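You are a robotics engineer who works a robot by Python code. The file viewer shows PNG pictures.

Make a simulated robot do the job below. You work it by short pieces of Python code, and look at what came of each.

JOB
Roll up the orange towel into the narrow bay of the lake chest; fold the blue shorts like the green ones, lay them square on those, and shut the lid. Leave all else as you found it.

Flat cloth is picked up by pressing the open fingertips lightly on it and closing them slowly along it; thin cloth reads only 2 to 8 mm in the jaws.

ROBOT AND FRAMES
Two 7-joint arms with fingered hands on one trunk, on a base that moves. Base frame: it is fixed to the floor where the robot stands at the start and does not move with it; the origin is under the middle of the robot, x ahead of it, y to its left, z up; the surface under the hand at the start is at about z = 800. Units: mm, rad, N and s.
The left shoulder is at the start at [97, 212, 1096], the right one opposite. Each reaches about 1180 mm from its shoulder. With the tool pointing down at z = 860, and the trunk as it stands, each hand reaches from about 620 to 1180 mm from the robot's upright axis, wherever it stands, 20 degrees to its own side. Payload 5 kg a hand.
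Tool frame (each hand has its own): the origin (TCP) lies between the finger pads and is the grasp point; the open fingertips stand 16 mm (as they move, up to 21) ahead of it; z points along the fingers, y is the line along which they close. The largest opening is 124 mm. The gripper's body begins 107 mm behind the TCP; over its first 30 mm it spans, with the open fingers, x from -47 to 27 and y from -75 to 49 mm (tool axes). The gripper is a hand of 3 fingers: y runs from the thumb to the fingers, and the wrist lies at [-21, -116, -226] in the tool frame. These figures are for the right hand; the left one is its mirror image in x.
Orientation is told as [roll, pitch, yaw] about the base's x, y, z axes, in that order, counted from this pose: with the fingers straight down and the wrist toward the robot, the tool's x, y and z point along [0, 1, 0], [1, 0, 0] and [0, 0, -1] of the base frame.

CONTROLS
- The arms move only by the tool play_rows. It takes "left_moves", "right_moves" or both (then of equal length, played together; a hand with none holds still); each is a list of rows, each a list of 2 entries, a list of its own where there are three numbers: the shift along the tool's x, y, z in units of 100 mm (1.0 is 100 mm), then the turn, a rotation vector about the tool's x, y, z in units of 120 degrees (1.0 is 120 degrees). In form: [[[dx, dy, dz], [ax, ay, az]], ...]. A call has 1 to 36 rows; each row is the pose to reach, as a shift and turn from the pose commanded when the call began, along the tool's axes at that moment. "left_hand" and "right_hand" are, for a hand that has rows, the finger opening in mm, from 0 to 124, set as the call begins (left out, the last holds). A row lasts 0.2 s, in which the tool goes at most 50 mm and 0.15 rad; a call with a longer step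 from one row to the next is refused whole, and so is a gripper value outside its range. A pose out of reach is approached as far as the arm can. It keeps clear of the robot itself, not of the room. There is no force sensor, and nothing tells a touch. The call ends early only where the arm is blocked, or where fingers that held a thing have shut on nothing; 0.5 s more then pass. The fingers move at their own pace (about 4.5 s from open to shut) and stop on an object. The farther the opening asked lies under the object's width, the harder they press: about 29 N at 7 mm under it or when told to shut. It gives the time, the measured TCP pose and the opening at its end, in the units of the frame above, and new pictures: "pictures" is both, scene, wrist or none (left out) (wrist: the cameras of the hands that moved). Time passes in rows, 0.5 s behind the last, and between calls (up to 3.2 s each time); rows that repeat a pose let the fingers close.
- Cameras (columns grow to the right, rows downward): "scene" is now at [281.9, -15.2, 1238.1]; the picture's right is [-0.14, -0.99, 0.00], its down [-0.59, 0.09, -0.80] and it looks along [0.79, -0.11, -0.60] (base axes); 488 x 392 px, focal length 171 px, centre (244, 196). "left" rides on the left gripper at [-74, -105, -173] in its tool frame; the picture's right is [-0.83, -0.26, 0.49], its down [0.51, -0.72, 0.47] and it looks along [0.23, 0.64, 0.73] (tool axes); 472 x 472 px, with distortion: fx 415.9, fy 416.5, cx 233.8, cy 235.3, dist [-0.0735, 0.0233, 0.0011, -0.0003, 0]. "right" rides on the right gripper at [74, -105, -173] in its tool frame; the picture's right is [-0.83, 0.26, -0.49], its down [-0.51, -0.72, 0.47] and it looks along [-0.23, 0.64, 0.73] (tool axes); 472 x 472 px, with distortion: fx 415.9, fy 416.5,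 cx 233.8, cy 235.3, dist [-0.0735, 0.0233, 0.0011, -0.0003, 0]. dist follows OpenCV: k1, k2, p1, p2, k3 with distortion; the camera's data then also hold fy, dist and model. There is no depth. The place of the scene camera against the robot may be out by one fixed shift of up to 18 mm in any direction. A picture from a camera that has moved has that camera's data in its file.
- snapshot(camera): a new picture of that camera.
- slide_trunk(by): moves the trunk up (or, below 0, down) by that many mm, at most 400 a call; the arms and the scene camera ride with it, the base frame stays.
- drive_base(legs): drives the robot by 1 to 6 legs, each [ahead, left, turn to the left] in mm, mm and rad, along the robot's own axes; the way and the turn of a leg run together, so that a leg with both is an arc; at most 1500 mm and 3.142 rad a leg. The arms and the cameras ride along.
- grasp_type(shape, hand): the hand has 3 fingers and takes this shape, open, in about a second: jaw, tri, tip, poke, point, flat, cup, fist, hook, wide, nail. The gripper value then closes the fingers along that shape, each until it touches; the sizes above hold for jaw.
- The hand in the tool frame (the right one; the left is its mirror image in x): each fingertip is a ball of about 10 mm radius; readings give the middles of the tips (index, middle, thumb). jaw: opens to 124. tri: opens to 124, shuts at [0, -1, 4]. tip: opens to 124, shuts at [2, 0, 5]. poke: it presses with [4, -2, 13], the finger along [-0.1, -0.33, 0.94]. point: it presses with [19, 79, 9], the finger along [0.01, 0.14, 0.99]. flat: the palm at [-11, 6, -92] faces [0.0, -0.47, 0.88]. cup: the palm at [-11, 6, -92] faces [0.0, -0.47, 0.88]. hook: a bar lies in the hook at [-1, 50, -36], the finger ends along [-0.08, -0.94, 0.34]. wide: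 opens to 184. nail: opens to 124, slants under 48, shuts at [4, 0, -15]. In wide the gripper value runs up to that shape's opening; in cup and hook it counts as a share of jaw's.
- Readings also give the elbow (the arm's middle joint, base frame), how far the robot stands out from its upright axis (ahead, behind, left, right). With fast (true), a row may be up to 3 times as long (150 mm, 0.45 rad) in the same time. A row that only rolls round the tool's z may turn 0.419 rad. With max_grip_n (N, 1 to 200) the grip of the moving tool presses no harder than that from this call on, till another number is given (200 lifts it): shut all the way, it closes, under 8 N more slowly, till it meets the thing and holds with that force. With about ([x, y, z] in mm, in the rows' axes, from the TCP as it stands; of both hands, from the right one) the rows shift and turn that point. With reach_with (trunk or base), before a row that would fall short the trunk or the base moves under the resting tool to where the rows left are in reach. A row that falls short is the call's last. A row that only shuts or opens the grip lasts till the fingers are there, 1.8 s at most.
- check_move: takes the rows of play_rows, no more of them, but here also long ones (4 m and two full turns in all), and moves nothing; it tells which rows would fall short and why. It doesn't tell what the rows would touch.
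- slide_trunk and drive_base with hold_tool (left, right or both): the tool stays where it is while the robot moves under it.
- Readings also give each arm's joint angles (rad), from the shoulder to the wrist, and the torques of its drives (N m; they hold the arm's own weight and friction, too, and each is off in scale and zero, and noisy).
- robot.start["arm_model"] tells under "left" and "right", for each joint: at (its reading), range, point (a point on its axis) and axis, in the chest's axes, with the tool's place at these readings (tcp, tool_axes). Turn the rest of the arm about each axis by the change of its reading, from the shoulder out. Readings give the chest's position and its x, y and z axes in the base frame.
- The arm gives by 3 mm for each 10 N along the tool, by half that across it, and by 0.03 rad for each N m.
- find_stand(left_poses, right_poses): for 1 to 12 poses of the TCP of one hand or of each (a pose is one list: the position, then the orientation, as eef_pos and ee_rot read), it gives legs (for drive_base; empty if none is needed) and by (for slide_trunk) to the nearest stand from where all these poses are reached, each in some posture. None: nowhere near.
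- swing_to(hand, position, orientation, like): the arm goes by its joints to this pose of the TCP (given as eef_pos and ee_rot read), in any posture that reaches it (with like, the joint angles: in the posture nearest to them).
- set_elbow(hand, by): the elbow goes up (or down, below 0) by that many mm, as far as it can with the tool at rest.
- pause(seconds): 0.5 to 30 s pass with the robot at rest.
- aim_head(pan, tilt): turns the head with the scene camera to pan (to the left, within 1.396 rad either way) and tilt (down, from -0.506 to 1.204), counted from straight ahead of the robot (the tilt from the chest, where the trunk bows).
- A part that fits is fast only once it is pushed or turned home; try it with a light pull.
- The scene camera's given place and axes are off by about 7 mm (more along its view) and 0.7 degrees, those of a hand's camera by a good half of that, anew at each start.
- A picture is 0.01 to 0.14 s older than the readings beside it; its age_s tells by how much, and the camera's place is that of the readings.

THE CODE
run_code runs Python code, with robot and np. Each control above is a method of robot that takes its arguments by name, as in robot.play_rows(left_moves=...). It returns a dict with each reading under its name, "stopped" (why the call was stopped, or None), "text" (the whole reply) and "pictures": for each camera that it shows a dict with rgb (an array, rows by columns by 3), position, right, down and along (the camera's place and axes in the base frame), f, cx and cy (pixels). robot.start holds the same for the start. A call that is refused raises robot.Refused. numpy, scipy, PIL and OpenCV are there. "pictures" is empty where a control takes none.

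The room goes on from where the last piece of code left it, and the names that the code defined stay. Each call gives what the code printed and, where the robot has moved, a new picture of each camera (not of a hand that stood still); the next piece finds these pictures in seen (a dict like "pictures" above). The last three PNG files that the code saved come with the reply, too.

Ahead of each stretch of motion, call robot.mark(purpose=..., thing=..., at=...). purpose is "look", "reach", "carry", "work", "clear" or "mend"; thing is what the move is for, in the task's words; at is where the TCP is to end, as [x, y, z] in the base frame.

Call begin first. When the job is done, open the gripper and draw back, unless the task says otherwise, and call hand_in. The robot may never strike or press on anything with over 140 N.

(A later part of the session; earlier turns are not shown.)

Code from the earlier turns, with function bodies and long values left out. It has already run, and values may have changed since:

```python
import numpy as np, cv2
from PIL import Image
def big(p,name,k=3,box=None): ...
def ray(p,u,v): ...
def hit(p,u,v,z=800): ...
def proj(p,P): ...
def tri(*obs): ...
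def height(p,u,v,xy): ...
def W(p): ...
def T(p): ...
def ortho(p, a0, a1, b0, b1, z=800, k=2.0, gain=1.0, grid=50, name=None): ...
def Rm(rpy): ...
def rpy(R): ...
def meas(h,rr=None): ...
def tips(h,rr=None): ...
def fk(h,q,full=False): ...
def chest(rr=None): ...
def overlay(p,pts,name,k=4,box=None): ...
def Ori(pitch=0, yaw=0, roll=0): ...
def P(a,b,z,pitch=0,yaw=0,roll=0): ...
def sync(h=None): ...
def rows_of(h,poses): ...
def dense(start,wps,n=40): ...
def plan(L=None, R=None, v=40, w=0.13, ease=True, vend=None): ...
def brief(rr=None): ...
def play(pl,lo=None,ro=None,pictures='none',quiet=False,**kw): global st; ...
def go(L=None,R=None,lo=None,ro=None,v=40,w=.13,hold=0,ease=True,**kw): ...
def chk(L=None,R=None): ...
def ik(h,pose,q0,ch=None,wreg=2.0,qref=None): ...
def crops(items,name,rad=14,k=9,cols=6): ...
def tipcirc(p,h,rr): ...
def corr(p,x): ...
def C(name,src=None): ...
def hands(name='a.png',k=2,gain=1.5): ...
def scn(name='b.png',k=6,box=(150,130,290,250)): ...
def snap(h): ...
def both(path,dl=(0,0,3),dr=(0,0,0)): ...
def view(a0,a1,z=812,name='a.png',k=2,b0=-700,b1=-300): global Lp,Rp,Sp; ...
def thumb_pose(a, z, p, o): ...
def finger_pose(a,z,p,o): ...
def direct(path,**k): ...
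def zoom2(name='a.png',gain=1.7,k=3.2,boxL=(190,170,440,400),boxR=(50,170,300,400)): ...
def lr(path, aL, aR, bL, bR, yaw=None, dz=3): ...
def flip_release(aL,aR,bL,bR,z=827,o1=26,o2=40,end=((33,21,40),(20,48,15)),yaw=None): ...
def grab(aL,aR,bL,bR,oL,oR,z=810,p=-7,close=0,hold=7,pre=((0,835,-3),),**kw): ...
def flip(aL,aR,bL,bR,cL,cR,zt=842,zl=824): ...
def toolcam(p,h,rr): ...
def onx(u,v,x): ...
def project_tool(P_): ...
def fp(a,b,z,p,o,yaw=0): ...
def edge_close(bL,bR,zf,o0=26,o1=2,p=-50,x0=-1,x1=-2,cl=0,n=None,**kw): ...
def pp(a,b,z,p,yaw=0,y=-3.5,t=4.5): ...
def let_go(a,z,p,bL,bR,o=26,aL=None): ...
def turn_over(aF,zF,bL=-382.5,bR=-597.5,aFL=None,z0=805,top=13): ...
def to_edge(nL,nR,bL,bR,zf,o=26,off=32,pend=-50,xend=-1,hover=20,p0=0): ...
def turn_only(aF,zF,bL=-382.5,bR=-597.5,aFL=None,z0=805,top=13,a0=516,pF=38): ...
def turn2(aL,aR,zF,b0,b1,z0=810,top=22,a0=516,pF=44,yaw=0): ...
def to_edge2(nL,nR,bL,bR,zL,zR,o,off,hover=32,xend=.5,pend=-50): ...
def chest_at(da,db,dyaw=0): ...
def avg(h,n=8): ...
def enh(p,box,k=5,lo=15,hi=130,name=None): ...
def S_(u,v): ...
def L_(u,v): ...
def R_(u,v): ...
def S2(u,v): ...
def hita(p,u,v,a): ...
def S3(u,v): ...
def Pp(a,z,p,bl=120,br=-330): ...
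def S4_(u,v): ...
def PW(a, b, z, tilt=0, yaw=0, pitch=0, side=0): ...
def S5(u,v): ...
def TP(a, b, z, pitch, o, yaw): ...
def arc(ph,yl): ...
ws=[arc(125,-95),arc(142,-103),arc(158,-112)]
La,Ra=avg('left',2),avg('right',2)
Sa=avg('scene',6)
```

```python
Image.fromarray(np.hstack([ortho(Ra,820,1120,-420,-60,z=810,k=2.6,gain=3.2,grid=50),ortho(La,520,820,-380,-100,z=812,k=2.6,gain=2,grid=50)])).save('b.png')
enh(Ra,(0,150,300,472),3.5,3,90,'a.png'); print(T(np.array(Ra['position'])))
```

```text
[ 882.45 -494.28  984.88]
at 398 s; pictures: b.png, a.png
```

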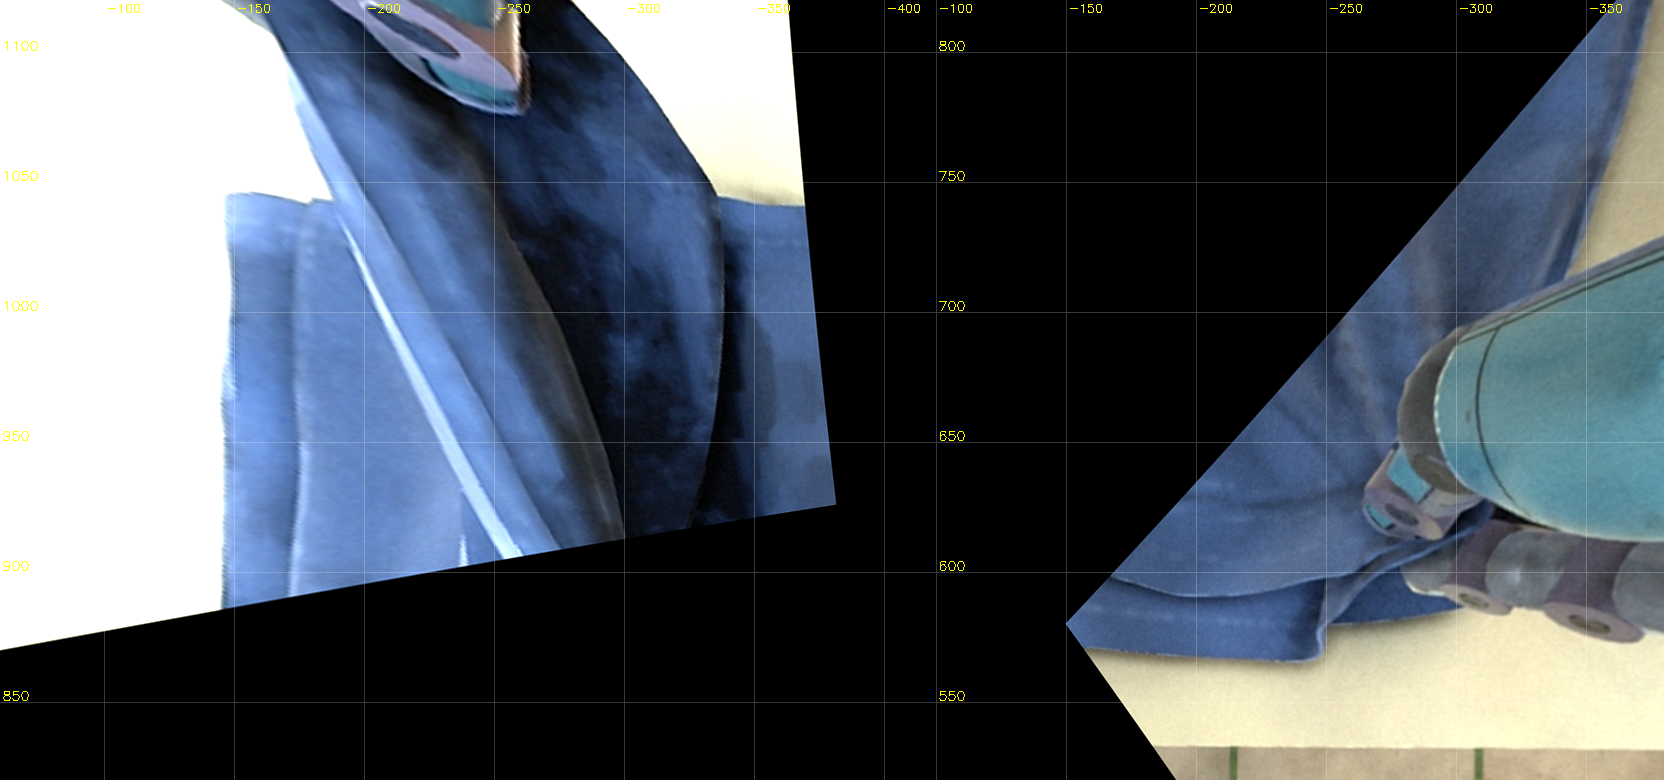

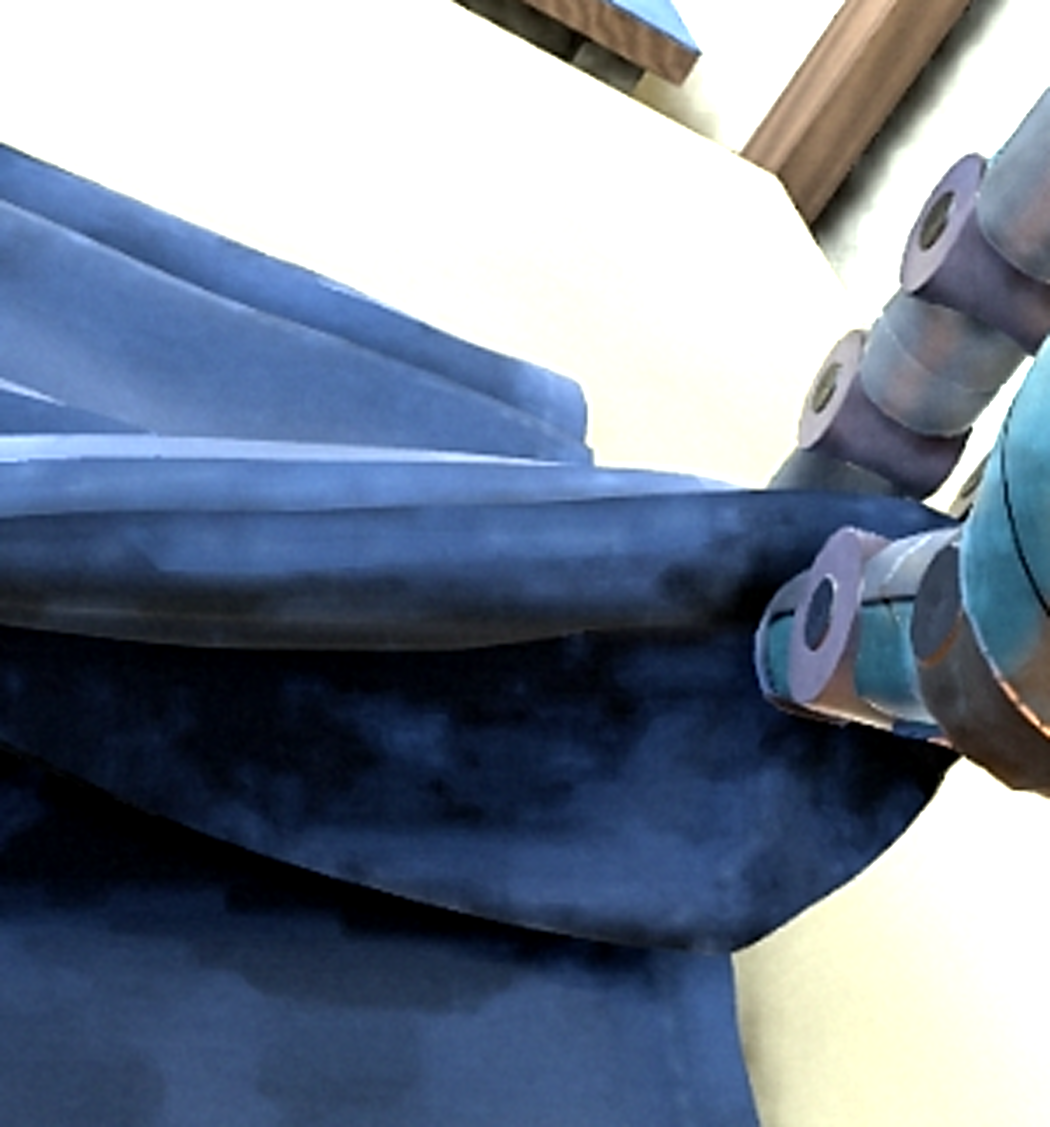

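```python
Sa=avg('scene',10)
ortho(Sa,540,840,-400,-80,z=812,k=3.2,gain=1.6,grid=20,name='b.png');
```

```text
at 398 s; pictures: b.png
```

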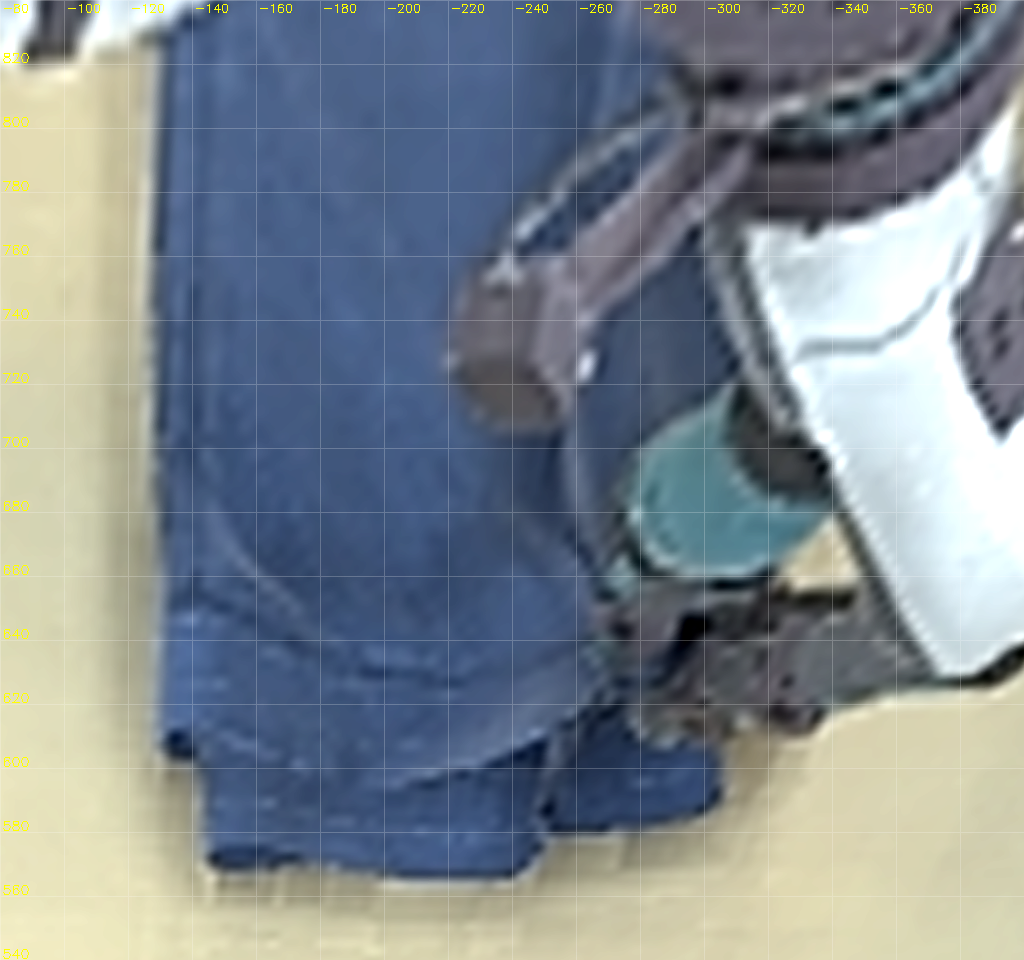

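```python
robot.mark(purpose='mend',thing='blue shorts (lay the top leg again)',at=W([1011,-110,1055]).tolist())
Lw=[P(601,-235,925,6,-104),P(601,-170,962,2,-98),P(601,-112,968,0,-95)]
Rw=[P(1011,-280,985,-22,70),P(1010,-185,1046,-12,66),P(1009,-100,1056,-8,62)]
r=chk(Lw,Rw)
go(L=Lw,R=Rw,v=28)
La,Ra=avg('left',2),avg('right',2); Sa=avg('scene',6)
Image.fromarray(np.hstack([enh(La,(0,0,472,472),2,5,150),enh(Ra,(0,0,472,472),2,5,150)])).save('a.png')
enh(Sa,(180,150,350,330),6,10,170,'b.png');
```

```text
every row is in reach
left fingertips at the last pose, as now bent (base frame): [[575.0, -187.0, 963.0], [599.0, -192.0, 964.0], [590.0, -173.0, 964.0]]
right fingertips at the last pose, as now bent (base frame): [[986.0, -213.0, 1052.0], [1003.0, -233.0, 1053.0], [982.0, -232.0, 1050.0]]
t 401.1 stopped None
left [ 601.7 -112.4  968.2] rpy [ -0.3   0.1 -94.9] err [ 0.7 -0.4  0.2] open 0.0 q [1.824, 0.759, -1.58, 2.203, 1.574, -0.92, -0.283] tq [33.83, -0.22, 17.09, 2.36] elb [ 538.  433. 1212.] tips [[-8.3, 3.8, 4.7], [17.4, 3.5, 5.3], [4.6, -14.1, 3.4]]
right [1009.1  -99.6 1055.9] rpy [ 0.  -8.2 61.9] err [ 0.1  0.4 -0.1] open 0.0 q [1.421, 0.206, -0.421, 1.285, 1.014, -1.489, -0.548] tq [51.3, 0.82, 9.27, 10.73] elb [ 597. -377. 1048.] tips [[8.1, 5.4, 4.8], [-16.5, -0.7, 3.0], [1.6, -11.9, 3.5]]
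at 401 s; pictures: scene, right, left, a.png, b.png
```

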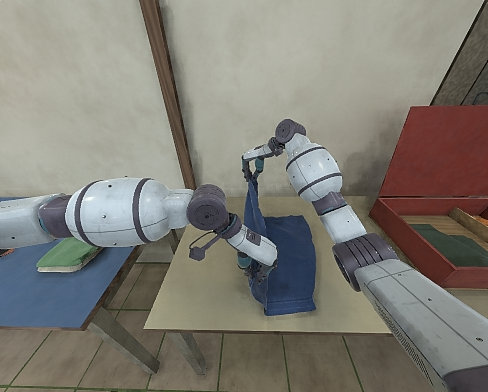

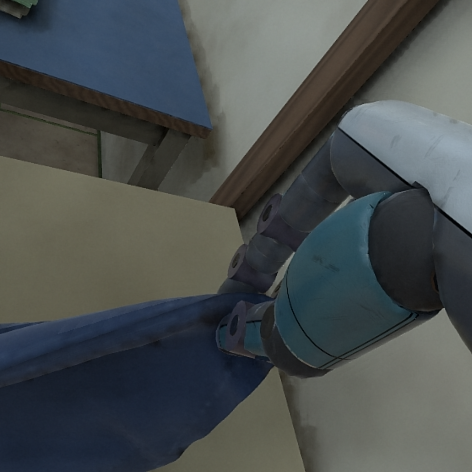

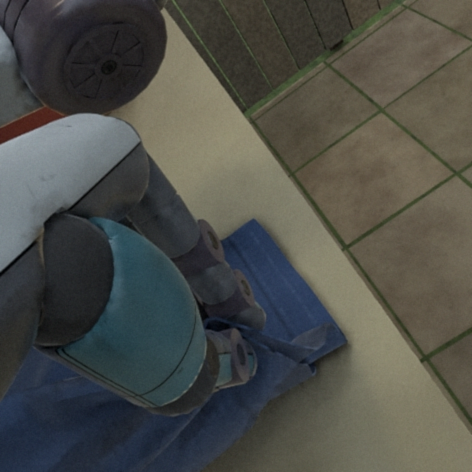

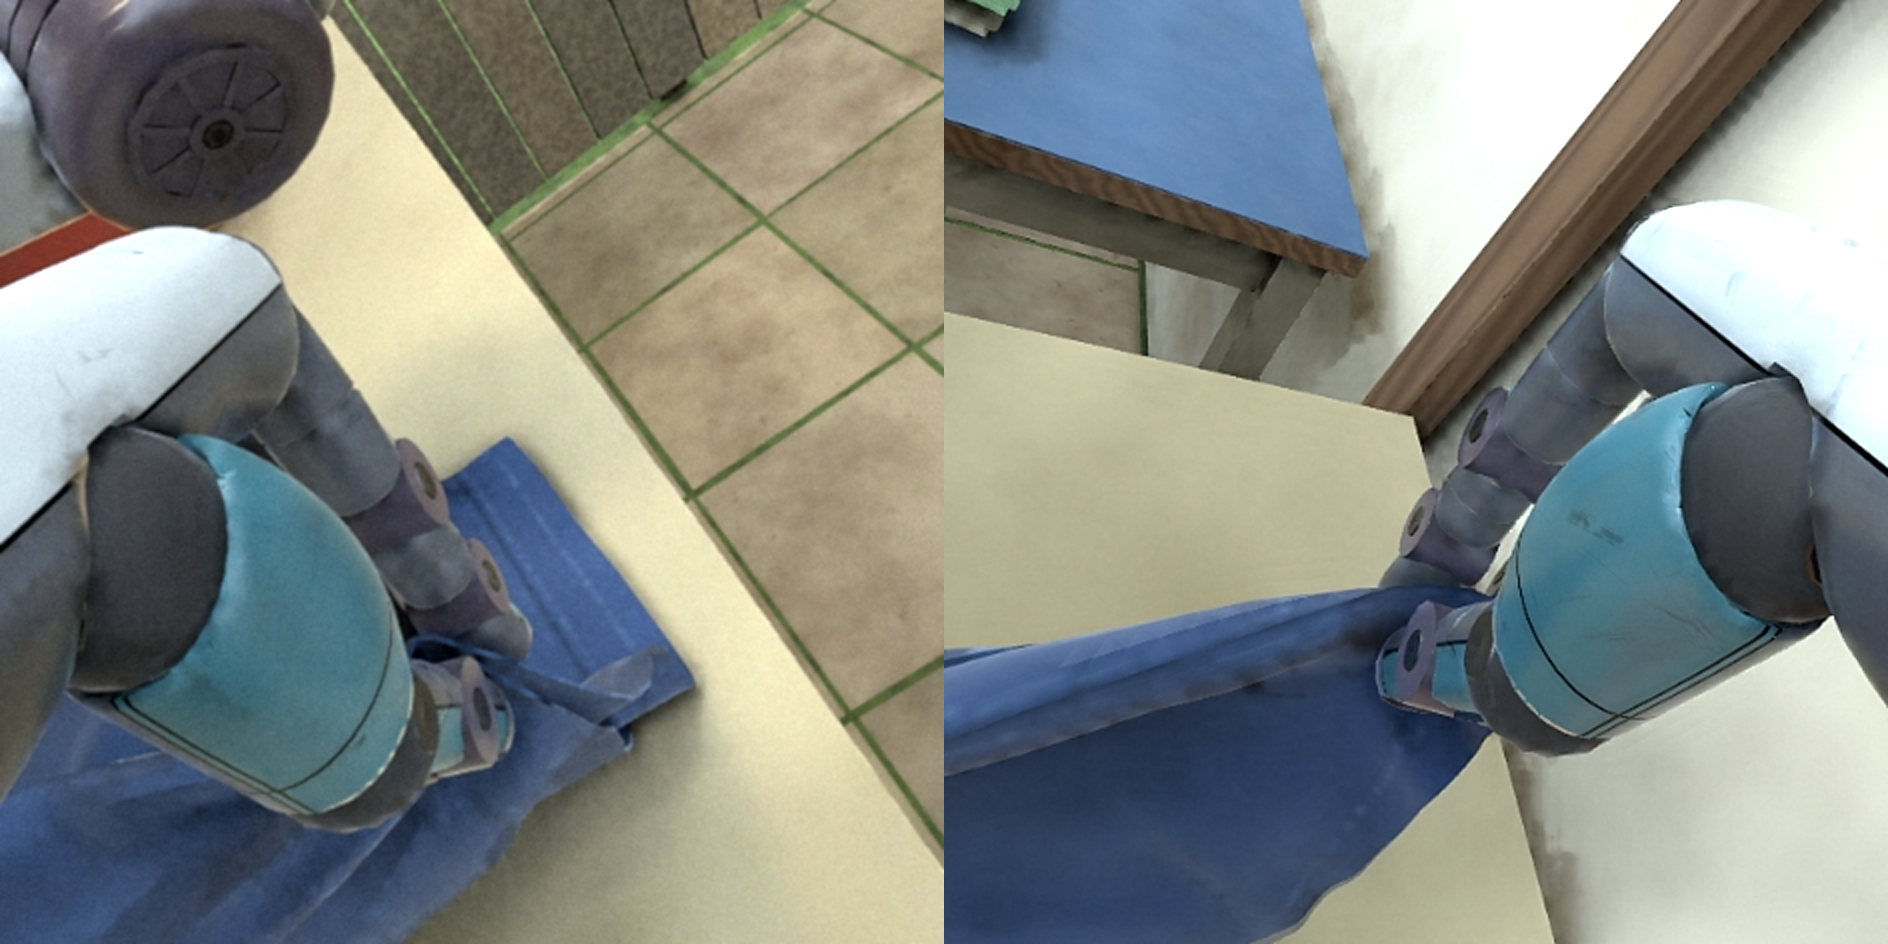

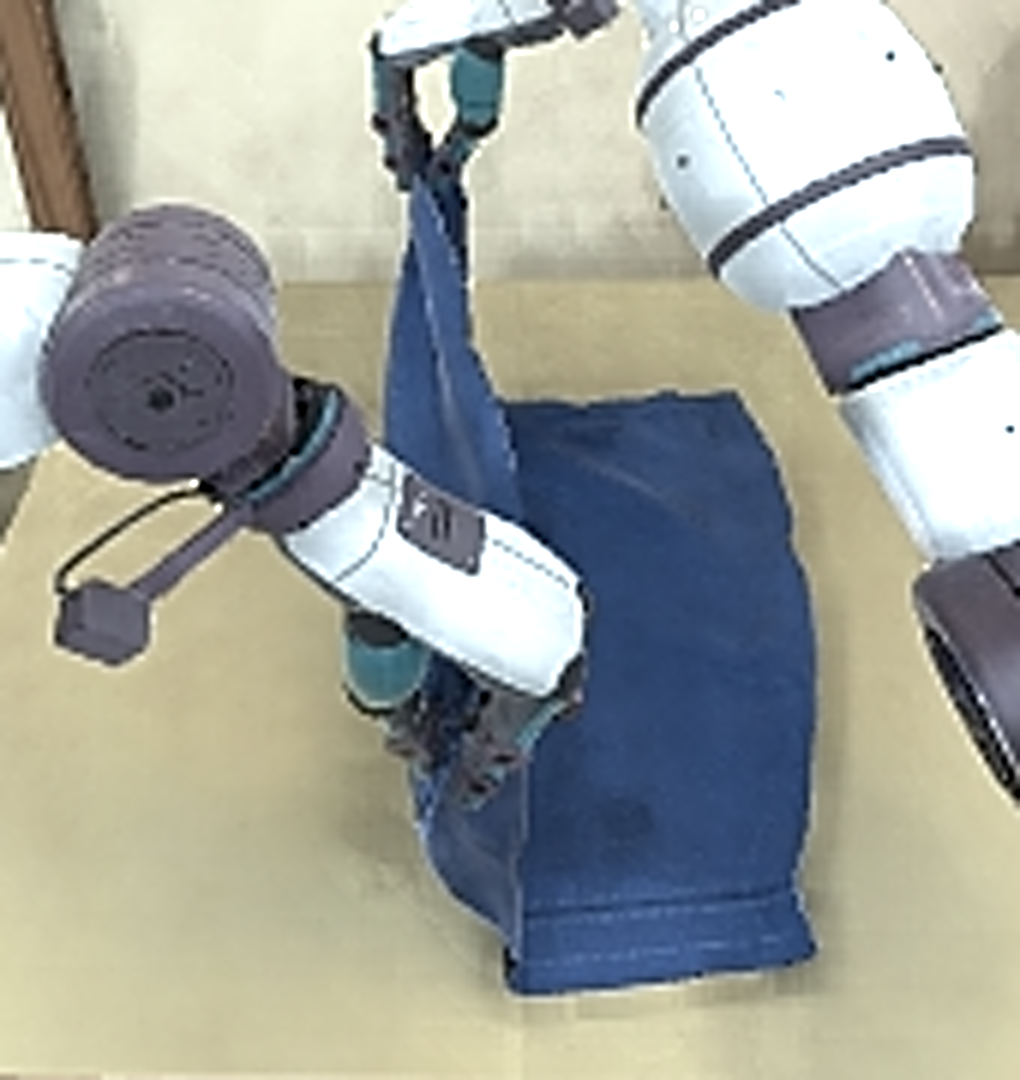

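```python
robot.mark(purpose='work',thing='blue shorts (fold leg on leg)',at=W([1012,-352,840]).tolist())
Lw=[P(601,-122,945,0,-96),P(601,-165,925,3,-100),P(601,-225,890,8,-107),P(600,-266,856,12,-113),P(598,-282,832,14,-116)]
Rw=[P(1009,-122,1012,-10,63),P(1010,-180,968,-16,66),P(1011,-265,912,-25,70),P(1012,-325,868,-32,72),P(1012,-352,840,-35,72)]
go(L=Lw,R=Rw,v=[16,24,24,20,14],hold=1)
La,Ra=avg('left',2),avg('right',2); Sa=avg('scene',8)
Image.fromarray(np.hstack([enh(La,(0,0,472,472),2,5,150),enh(Ra,(0,0,472,472),2,5,120)])).save('a.png')
Image.fromarray(np.hstack([ortho(Ra,820,1120,-420,-100,z=812,k=2.2,gain=3.2,grid=50),ortho(La,520,820,-400,-140,z=812,k=2.2,gain=2,grid=50),ortho(Sa,540,840,-380,-80,z=812,k=2.2,gain=1.6,grid=50)])).save('b.png')
```

```text
t 405.6 stopped None
left [ 597.7 -282.   832.6] rpy [   0.    13.7 -116. ] err [-0.3  0.   0.6] open 0.0 q [1.754, 0.213, -1.745, 1.817, 1.466, -1.044, -0.452] tq [38.53, -3.61, 18.66, 3.77] elb [ 635.  197. 1158.] tips [[-8.3, 3.8, 4.7], [17.3, 2.8, 4.4], [4.6, -14.1, 3.4]]
right [1011.2 -352.2  840.2] rpy [  0.  -34.8  72. ] err [-0.8 -0.2  0.2] open 0.0 q [1.236, 0.368, -0.058, 0.728, 1.545, -1.482, -1.543] tq [47.33, 11.54, 4.53, 13.33] elb [ 534. -464.  995.] tips [[8.1, 5.4, 4.8], [-16.5, -0.7, 3.0], [1.6, -11.9, 3.5]]
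at 406 s; pictures: scene, right, left, a.png, b.png
```

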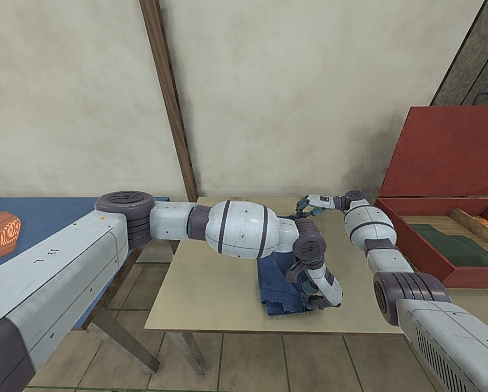

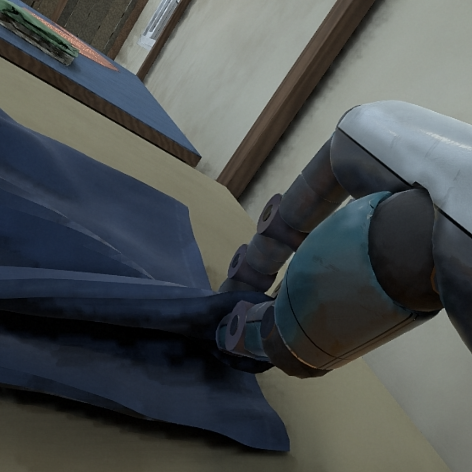

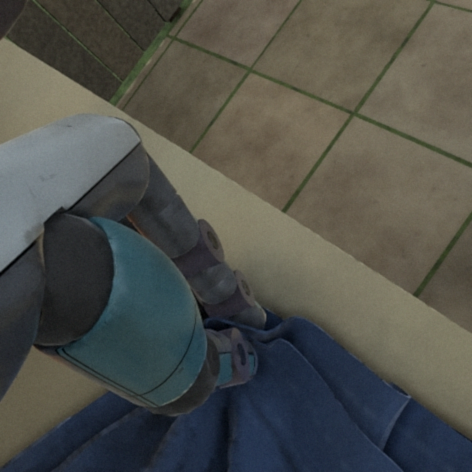

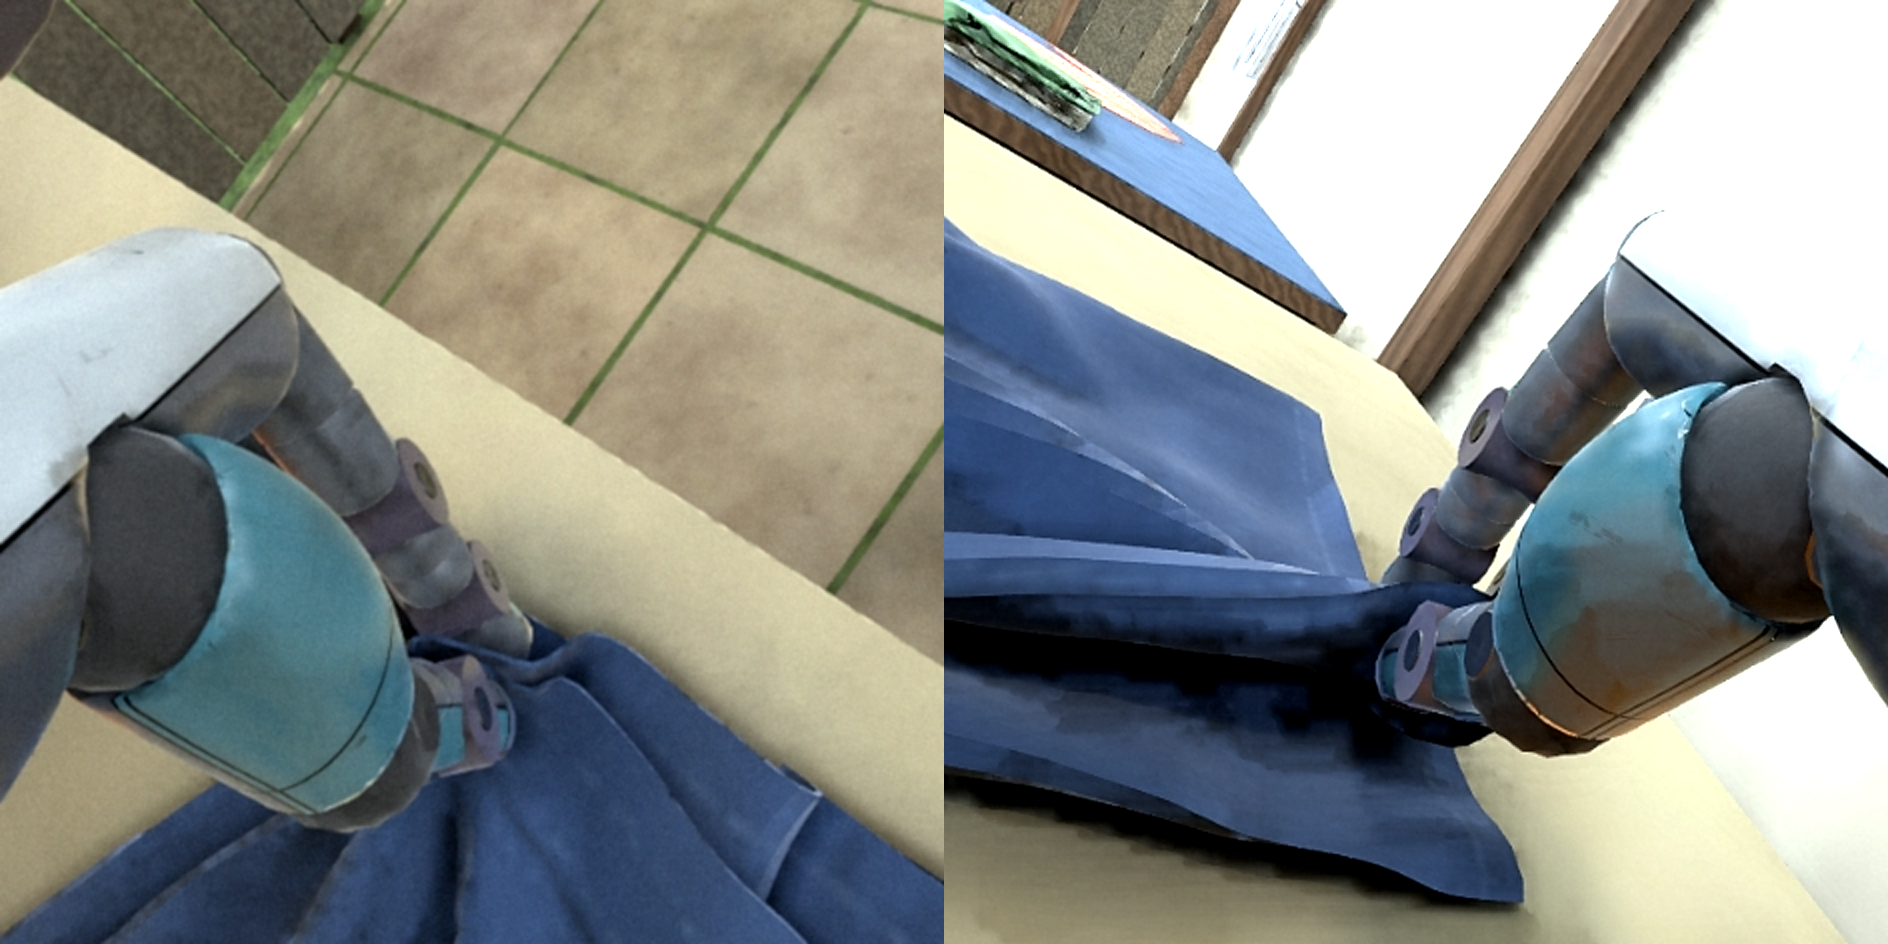

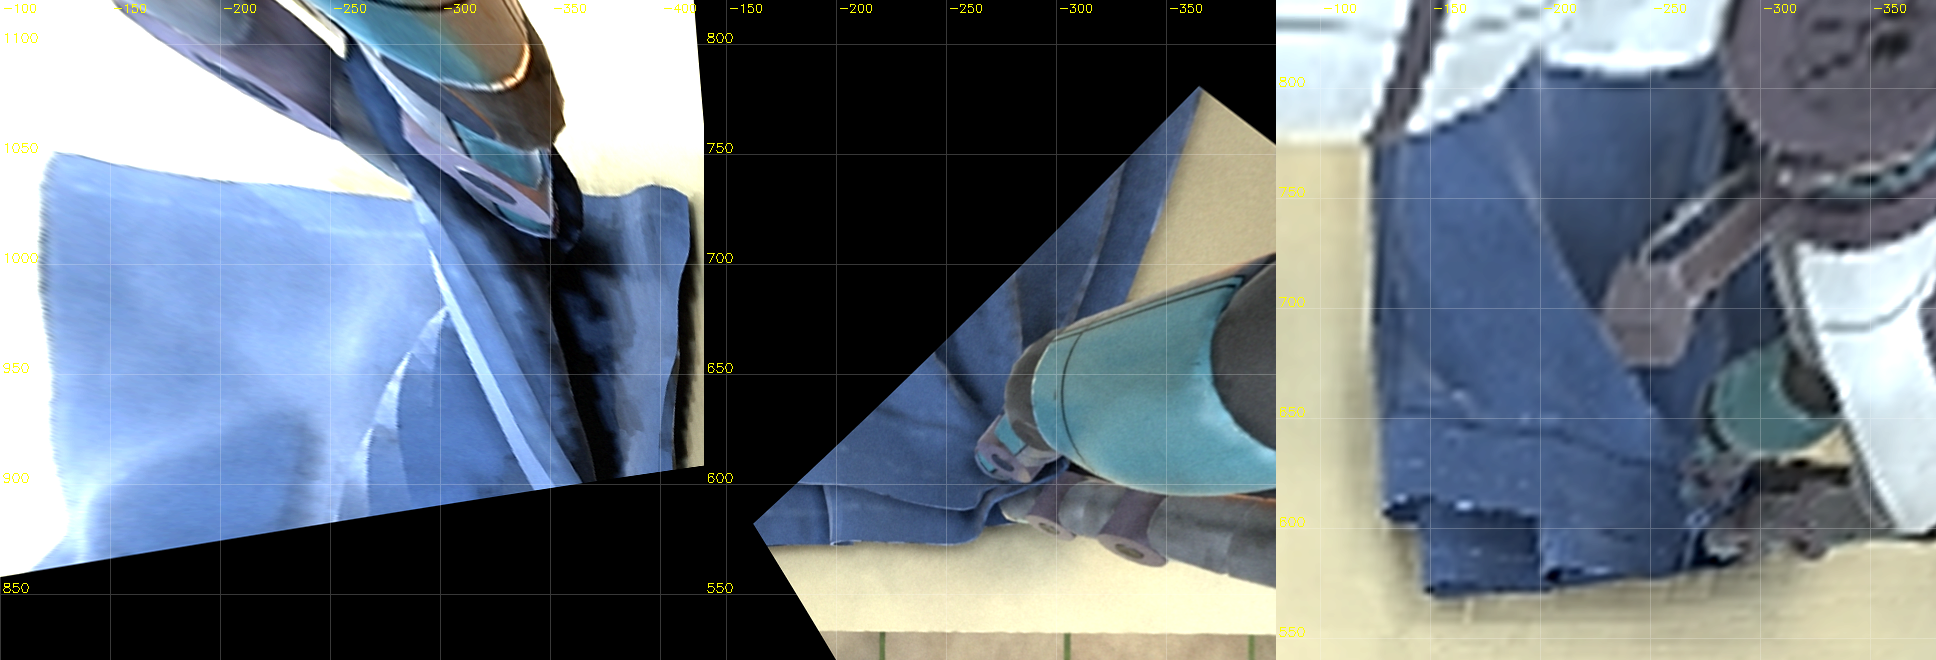

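```python
go(L=[P(596,-292,829,12,-120)],R=[P(1012,-370,832,-35,72)],v=7,hold=1,quiet=True)
robot.mark(purpose='clear',thing='blue shorts (top half corners)',at=W([1012,-420,830]).tolist())
go(L=[P(596,-294,829,6,-120)],R=[P(1012,-373,835,-28,72)],lo=28,ro=28,w=.03,hold=3)
La,Ra=avg('left',2),avg('right',2); Sa=avg('scene',8)
Image.fromarray(np.hstack([enh(La,(100,130,472,472),2.5,5,140),enh(Ra,(0,130,372,472),2.5,5,120)])).save('a.png')
Image.fromarray(np.hstack([ortho(La,540,740,-380,-180,z=812,k=4,gain=2,grid=20),ortho(Sa,540,740,-380,-180,z=812,k=4,gain=1.6,grid=20)])).save('b.png')
for h in ('left','right'): print(h,[T(x).round().tolist() for x in tips(h)])
```

```text
t 408.7 stopped None
left [ 595.7 -294.1  829.6] rpy [  -0.1    6.1 -120.1] err [-0.3 -0.1  0.6] open 30.0 q [1.703, 0.241, -1.705, 1.785, 1.567, -0.986, -0.639] tq [38.7, -4.46, 18.19, 3.73] elb [ 627.  209. 1136.] tips [[-7.7, 23.7, 4.7], [16.0, 24.2, 5.1], [-0.2, -24.8, 3.6]]
right [1011.3 -373.6  835.1] rpy [ -0.1 -27.9  72. ] err [-0.7 -0.6  0.1] open 28.9 q [1.26, 0.396, -0.11, 0.733, 1.473, -1.482, -1.508] tq [47.16, 11.09, 5.51, 12.9] elb [ 537. -475. 1005.] tips [[9.2, 24.3, 5.2], [-15.5, 24.5, 4.7], [0.0, -25.0, 3.9]]
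left [[577.0, -310.0, 822.0], [598.0, -323.0, 822.0], [608.0, -272.0, 829.0]]
right [[1010.0, -348.0, 842.0], [1033.0, -356.0, 842.0], [1005.0, -393.0, 820.0]]
at 409 s; pictures: scene, right, left, a.png, b.png
```

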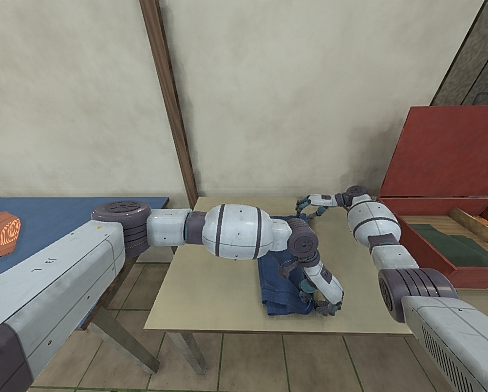

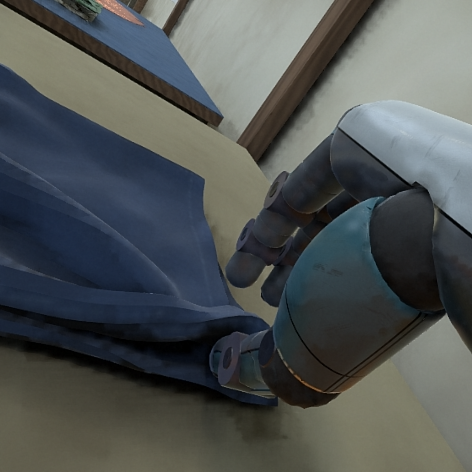

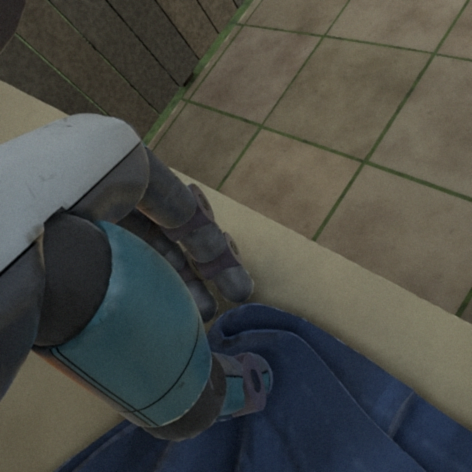

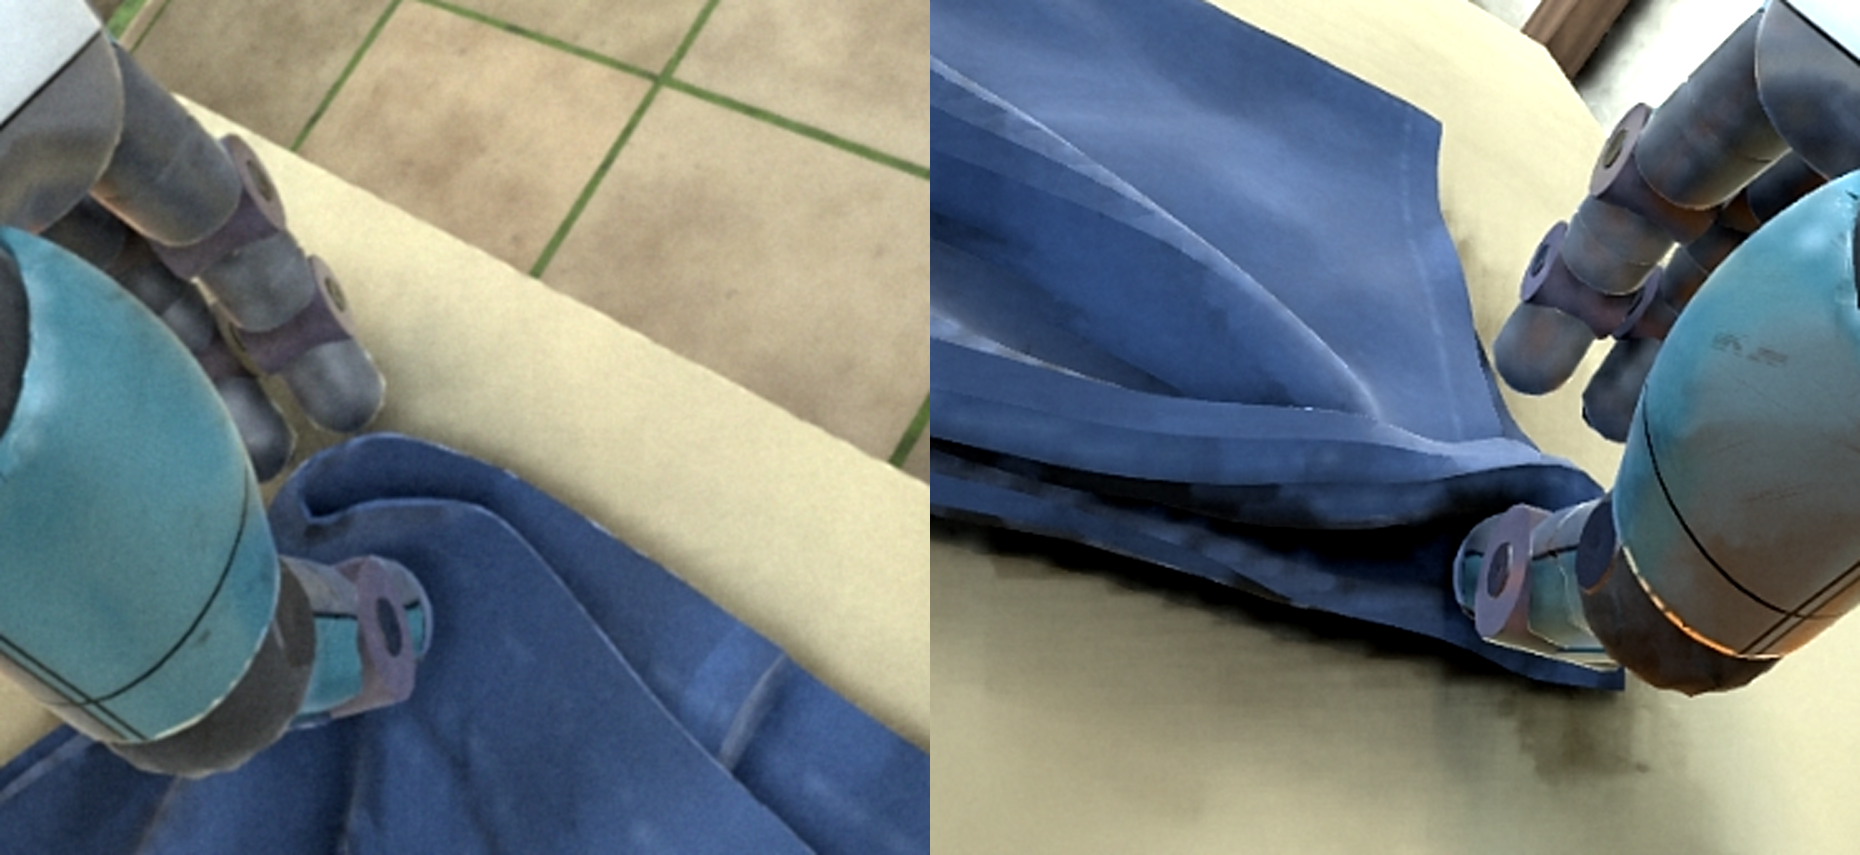

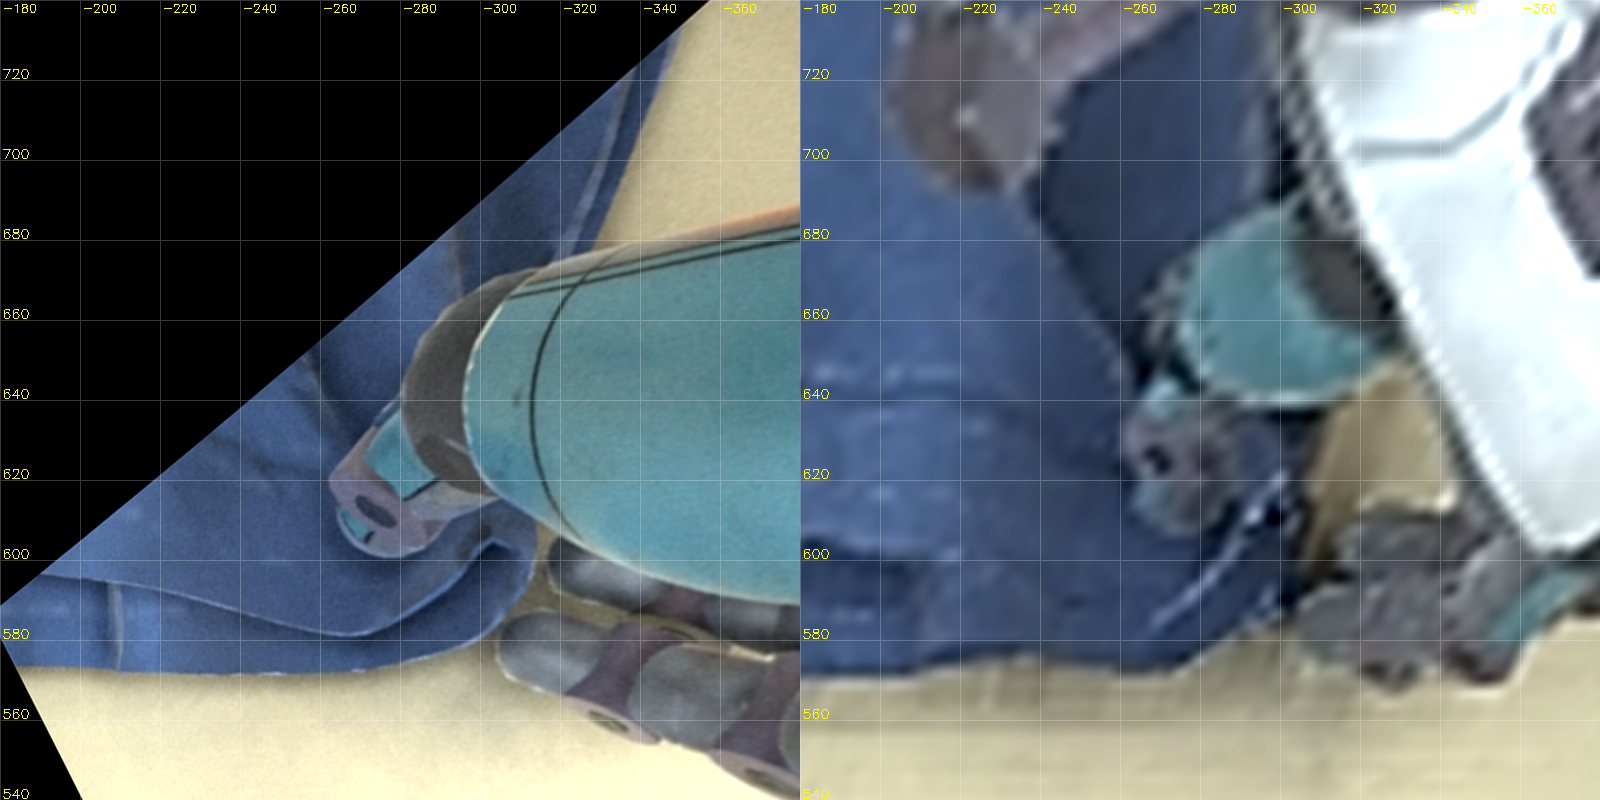

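```python
go(L=[P(596,-294,850,4,-118),P(610,-270,900,0,-100)],R=[P(1004,-405,838,-22,72),P(990,-430,885,-10,60)],v=18,quiet=True)
go(L=[P(650,-130,940,0,-60),P(690,-20,940,0,-25)],R=[P(900,-450,950,0,35),P(780,-440,950,0,12)],v=42,w=.14)
La,Ra=avg('left',4),avg('right',4); Sa=avg('scene',10)
Image.fromarray(np.hstack([enh(La,(0,0,472,472),2,5,150),enh(Ra,(0,0,472,472),2,5,150)])).save('b.png')
Image.fromarray(np.hstack([ortho(p,540,1100,-430,-90,z=812,k=1.9,gain=g) for p,g in ((La,2),(Sa,1.5),(Ra,2))])).save('a.png')
```

```text
t 413.4 stopped None
left [690.  -20.5 940.6] rpy [ -0.1  -0.1 -24.9] err [ 0.  -0.5  0.6] open 30.0 q [1.67, 0.89, -1.494, 2.311, 0.749, -1.225, 1.065] tq [32.04, 3.57, 16.71, 3.42] elb [ 484.  478. 1172.] tips [[-7.7, 23.7, 4.7], [16.0, 24.2, 5.1], [-0.2, -24.8, 3.6]]
right [ 778.6 -439.9  950.6] rpy [ 0.  0. 12.] err [-1.4  0.1  0.6] open 28.9 q [0.7, 0.733, -0.021, 2.07, 0.78, -1.546, 0.185] tq [26.65, 20.85, 12.01, 7.08] elb [ 318. -617.  941.] tips [[9.2, 24.3, 5.2], [-15.5, 24.5, 4.7], [0.0, -25.0, 3.9]]
at 413 s; pictures: scene, right, left, b.png, a.png
```

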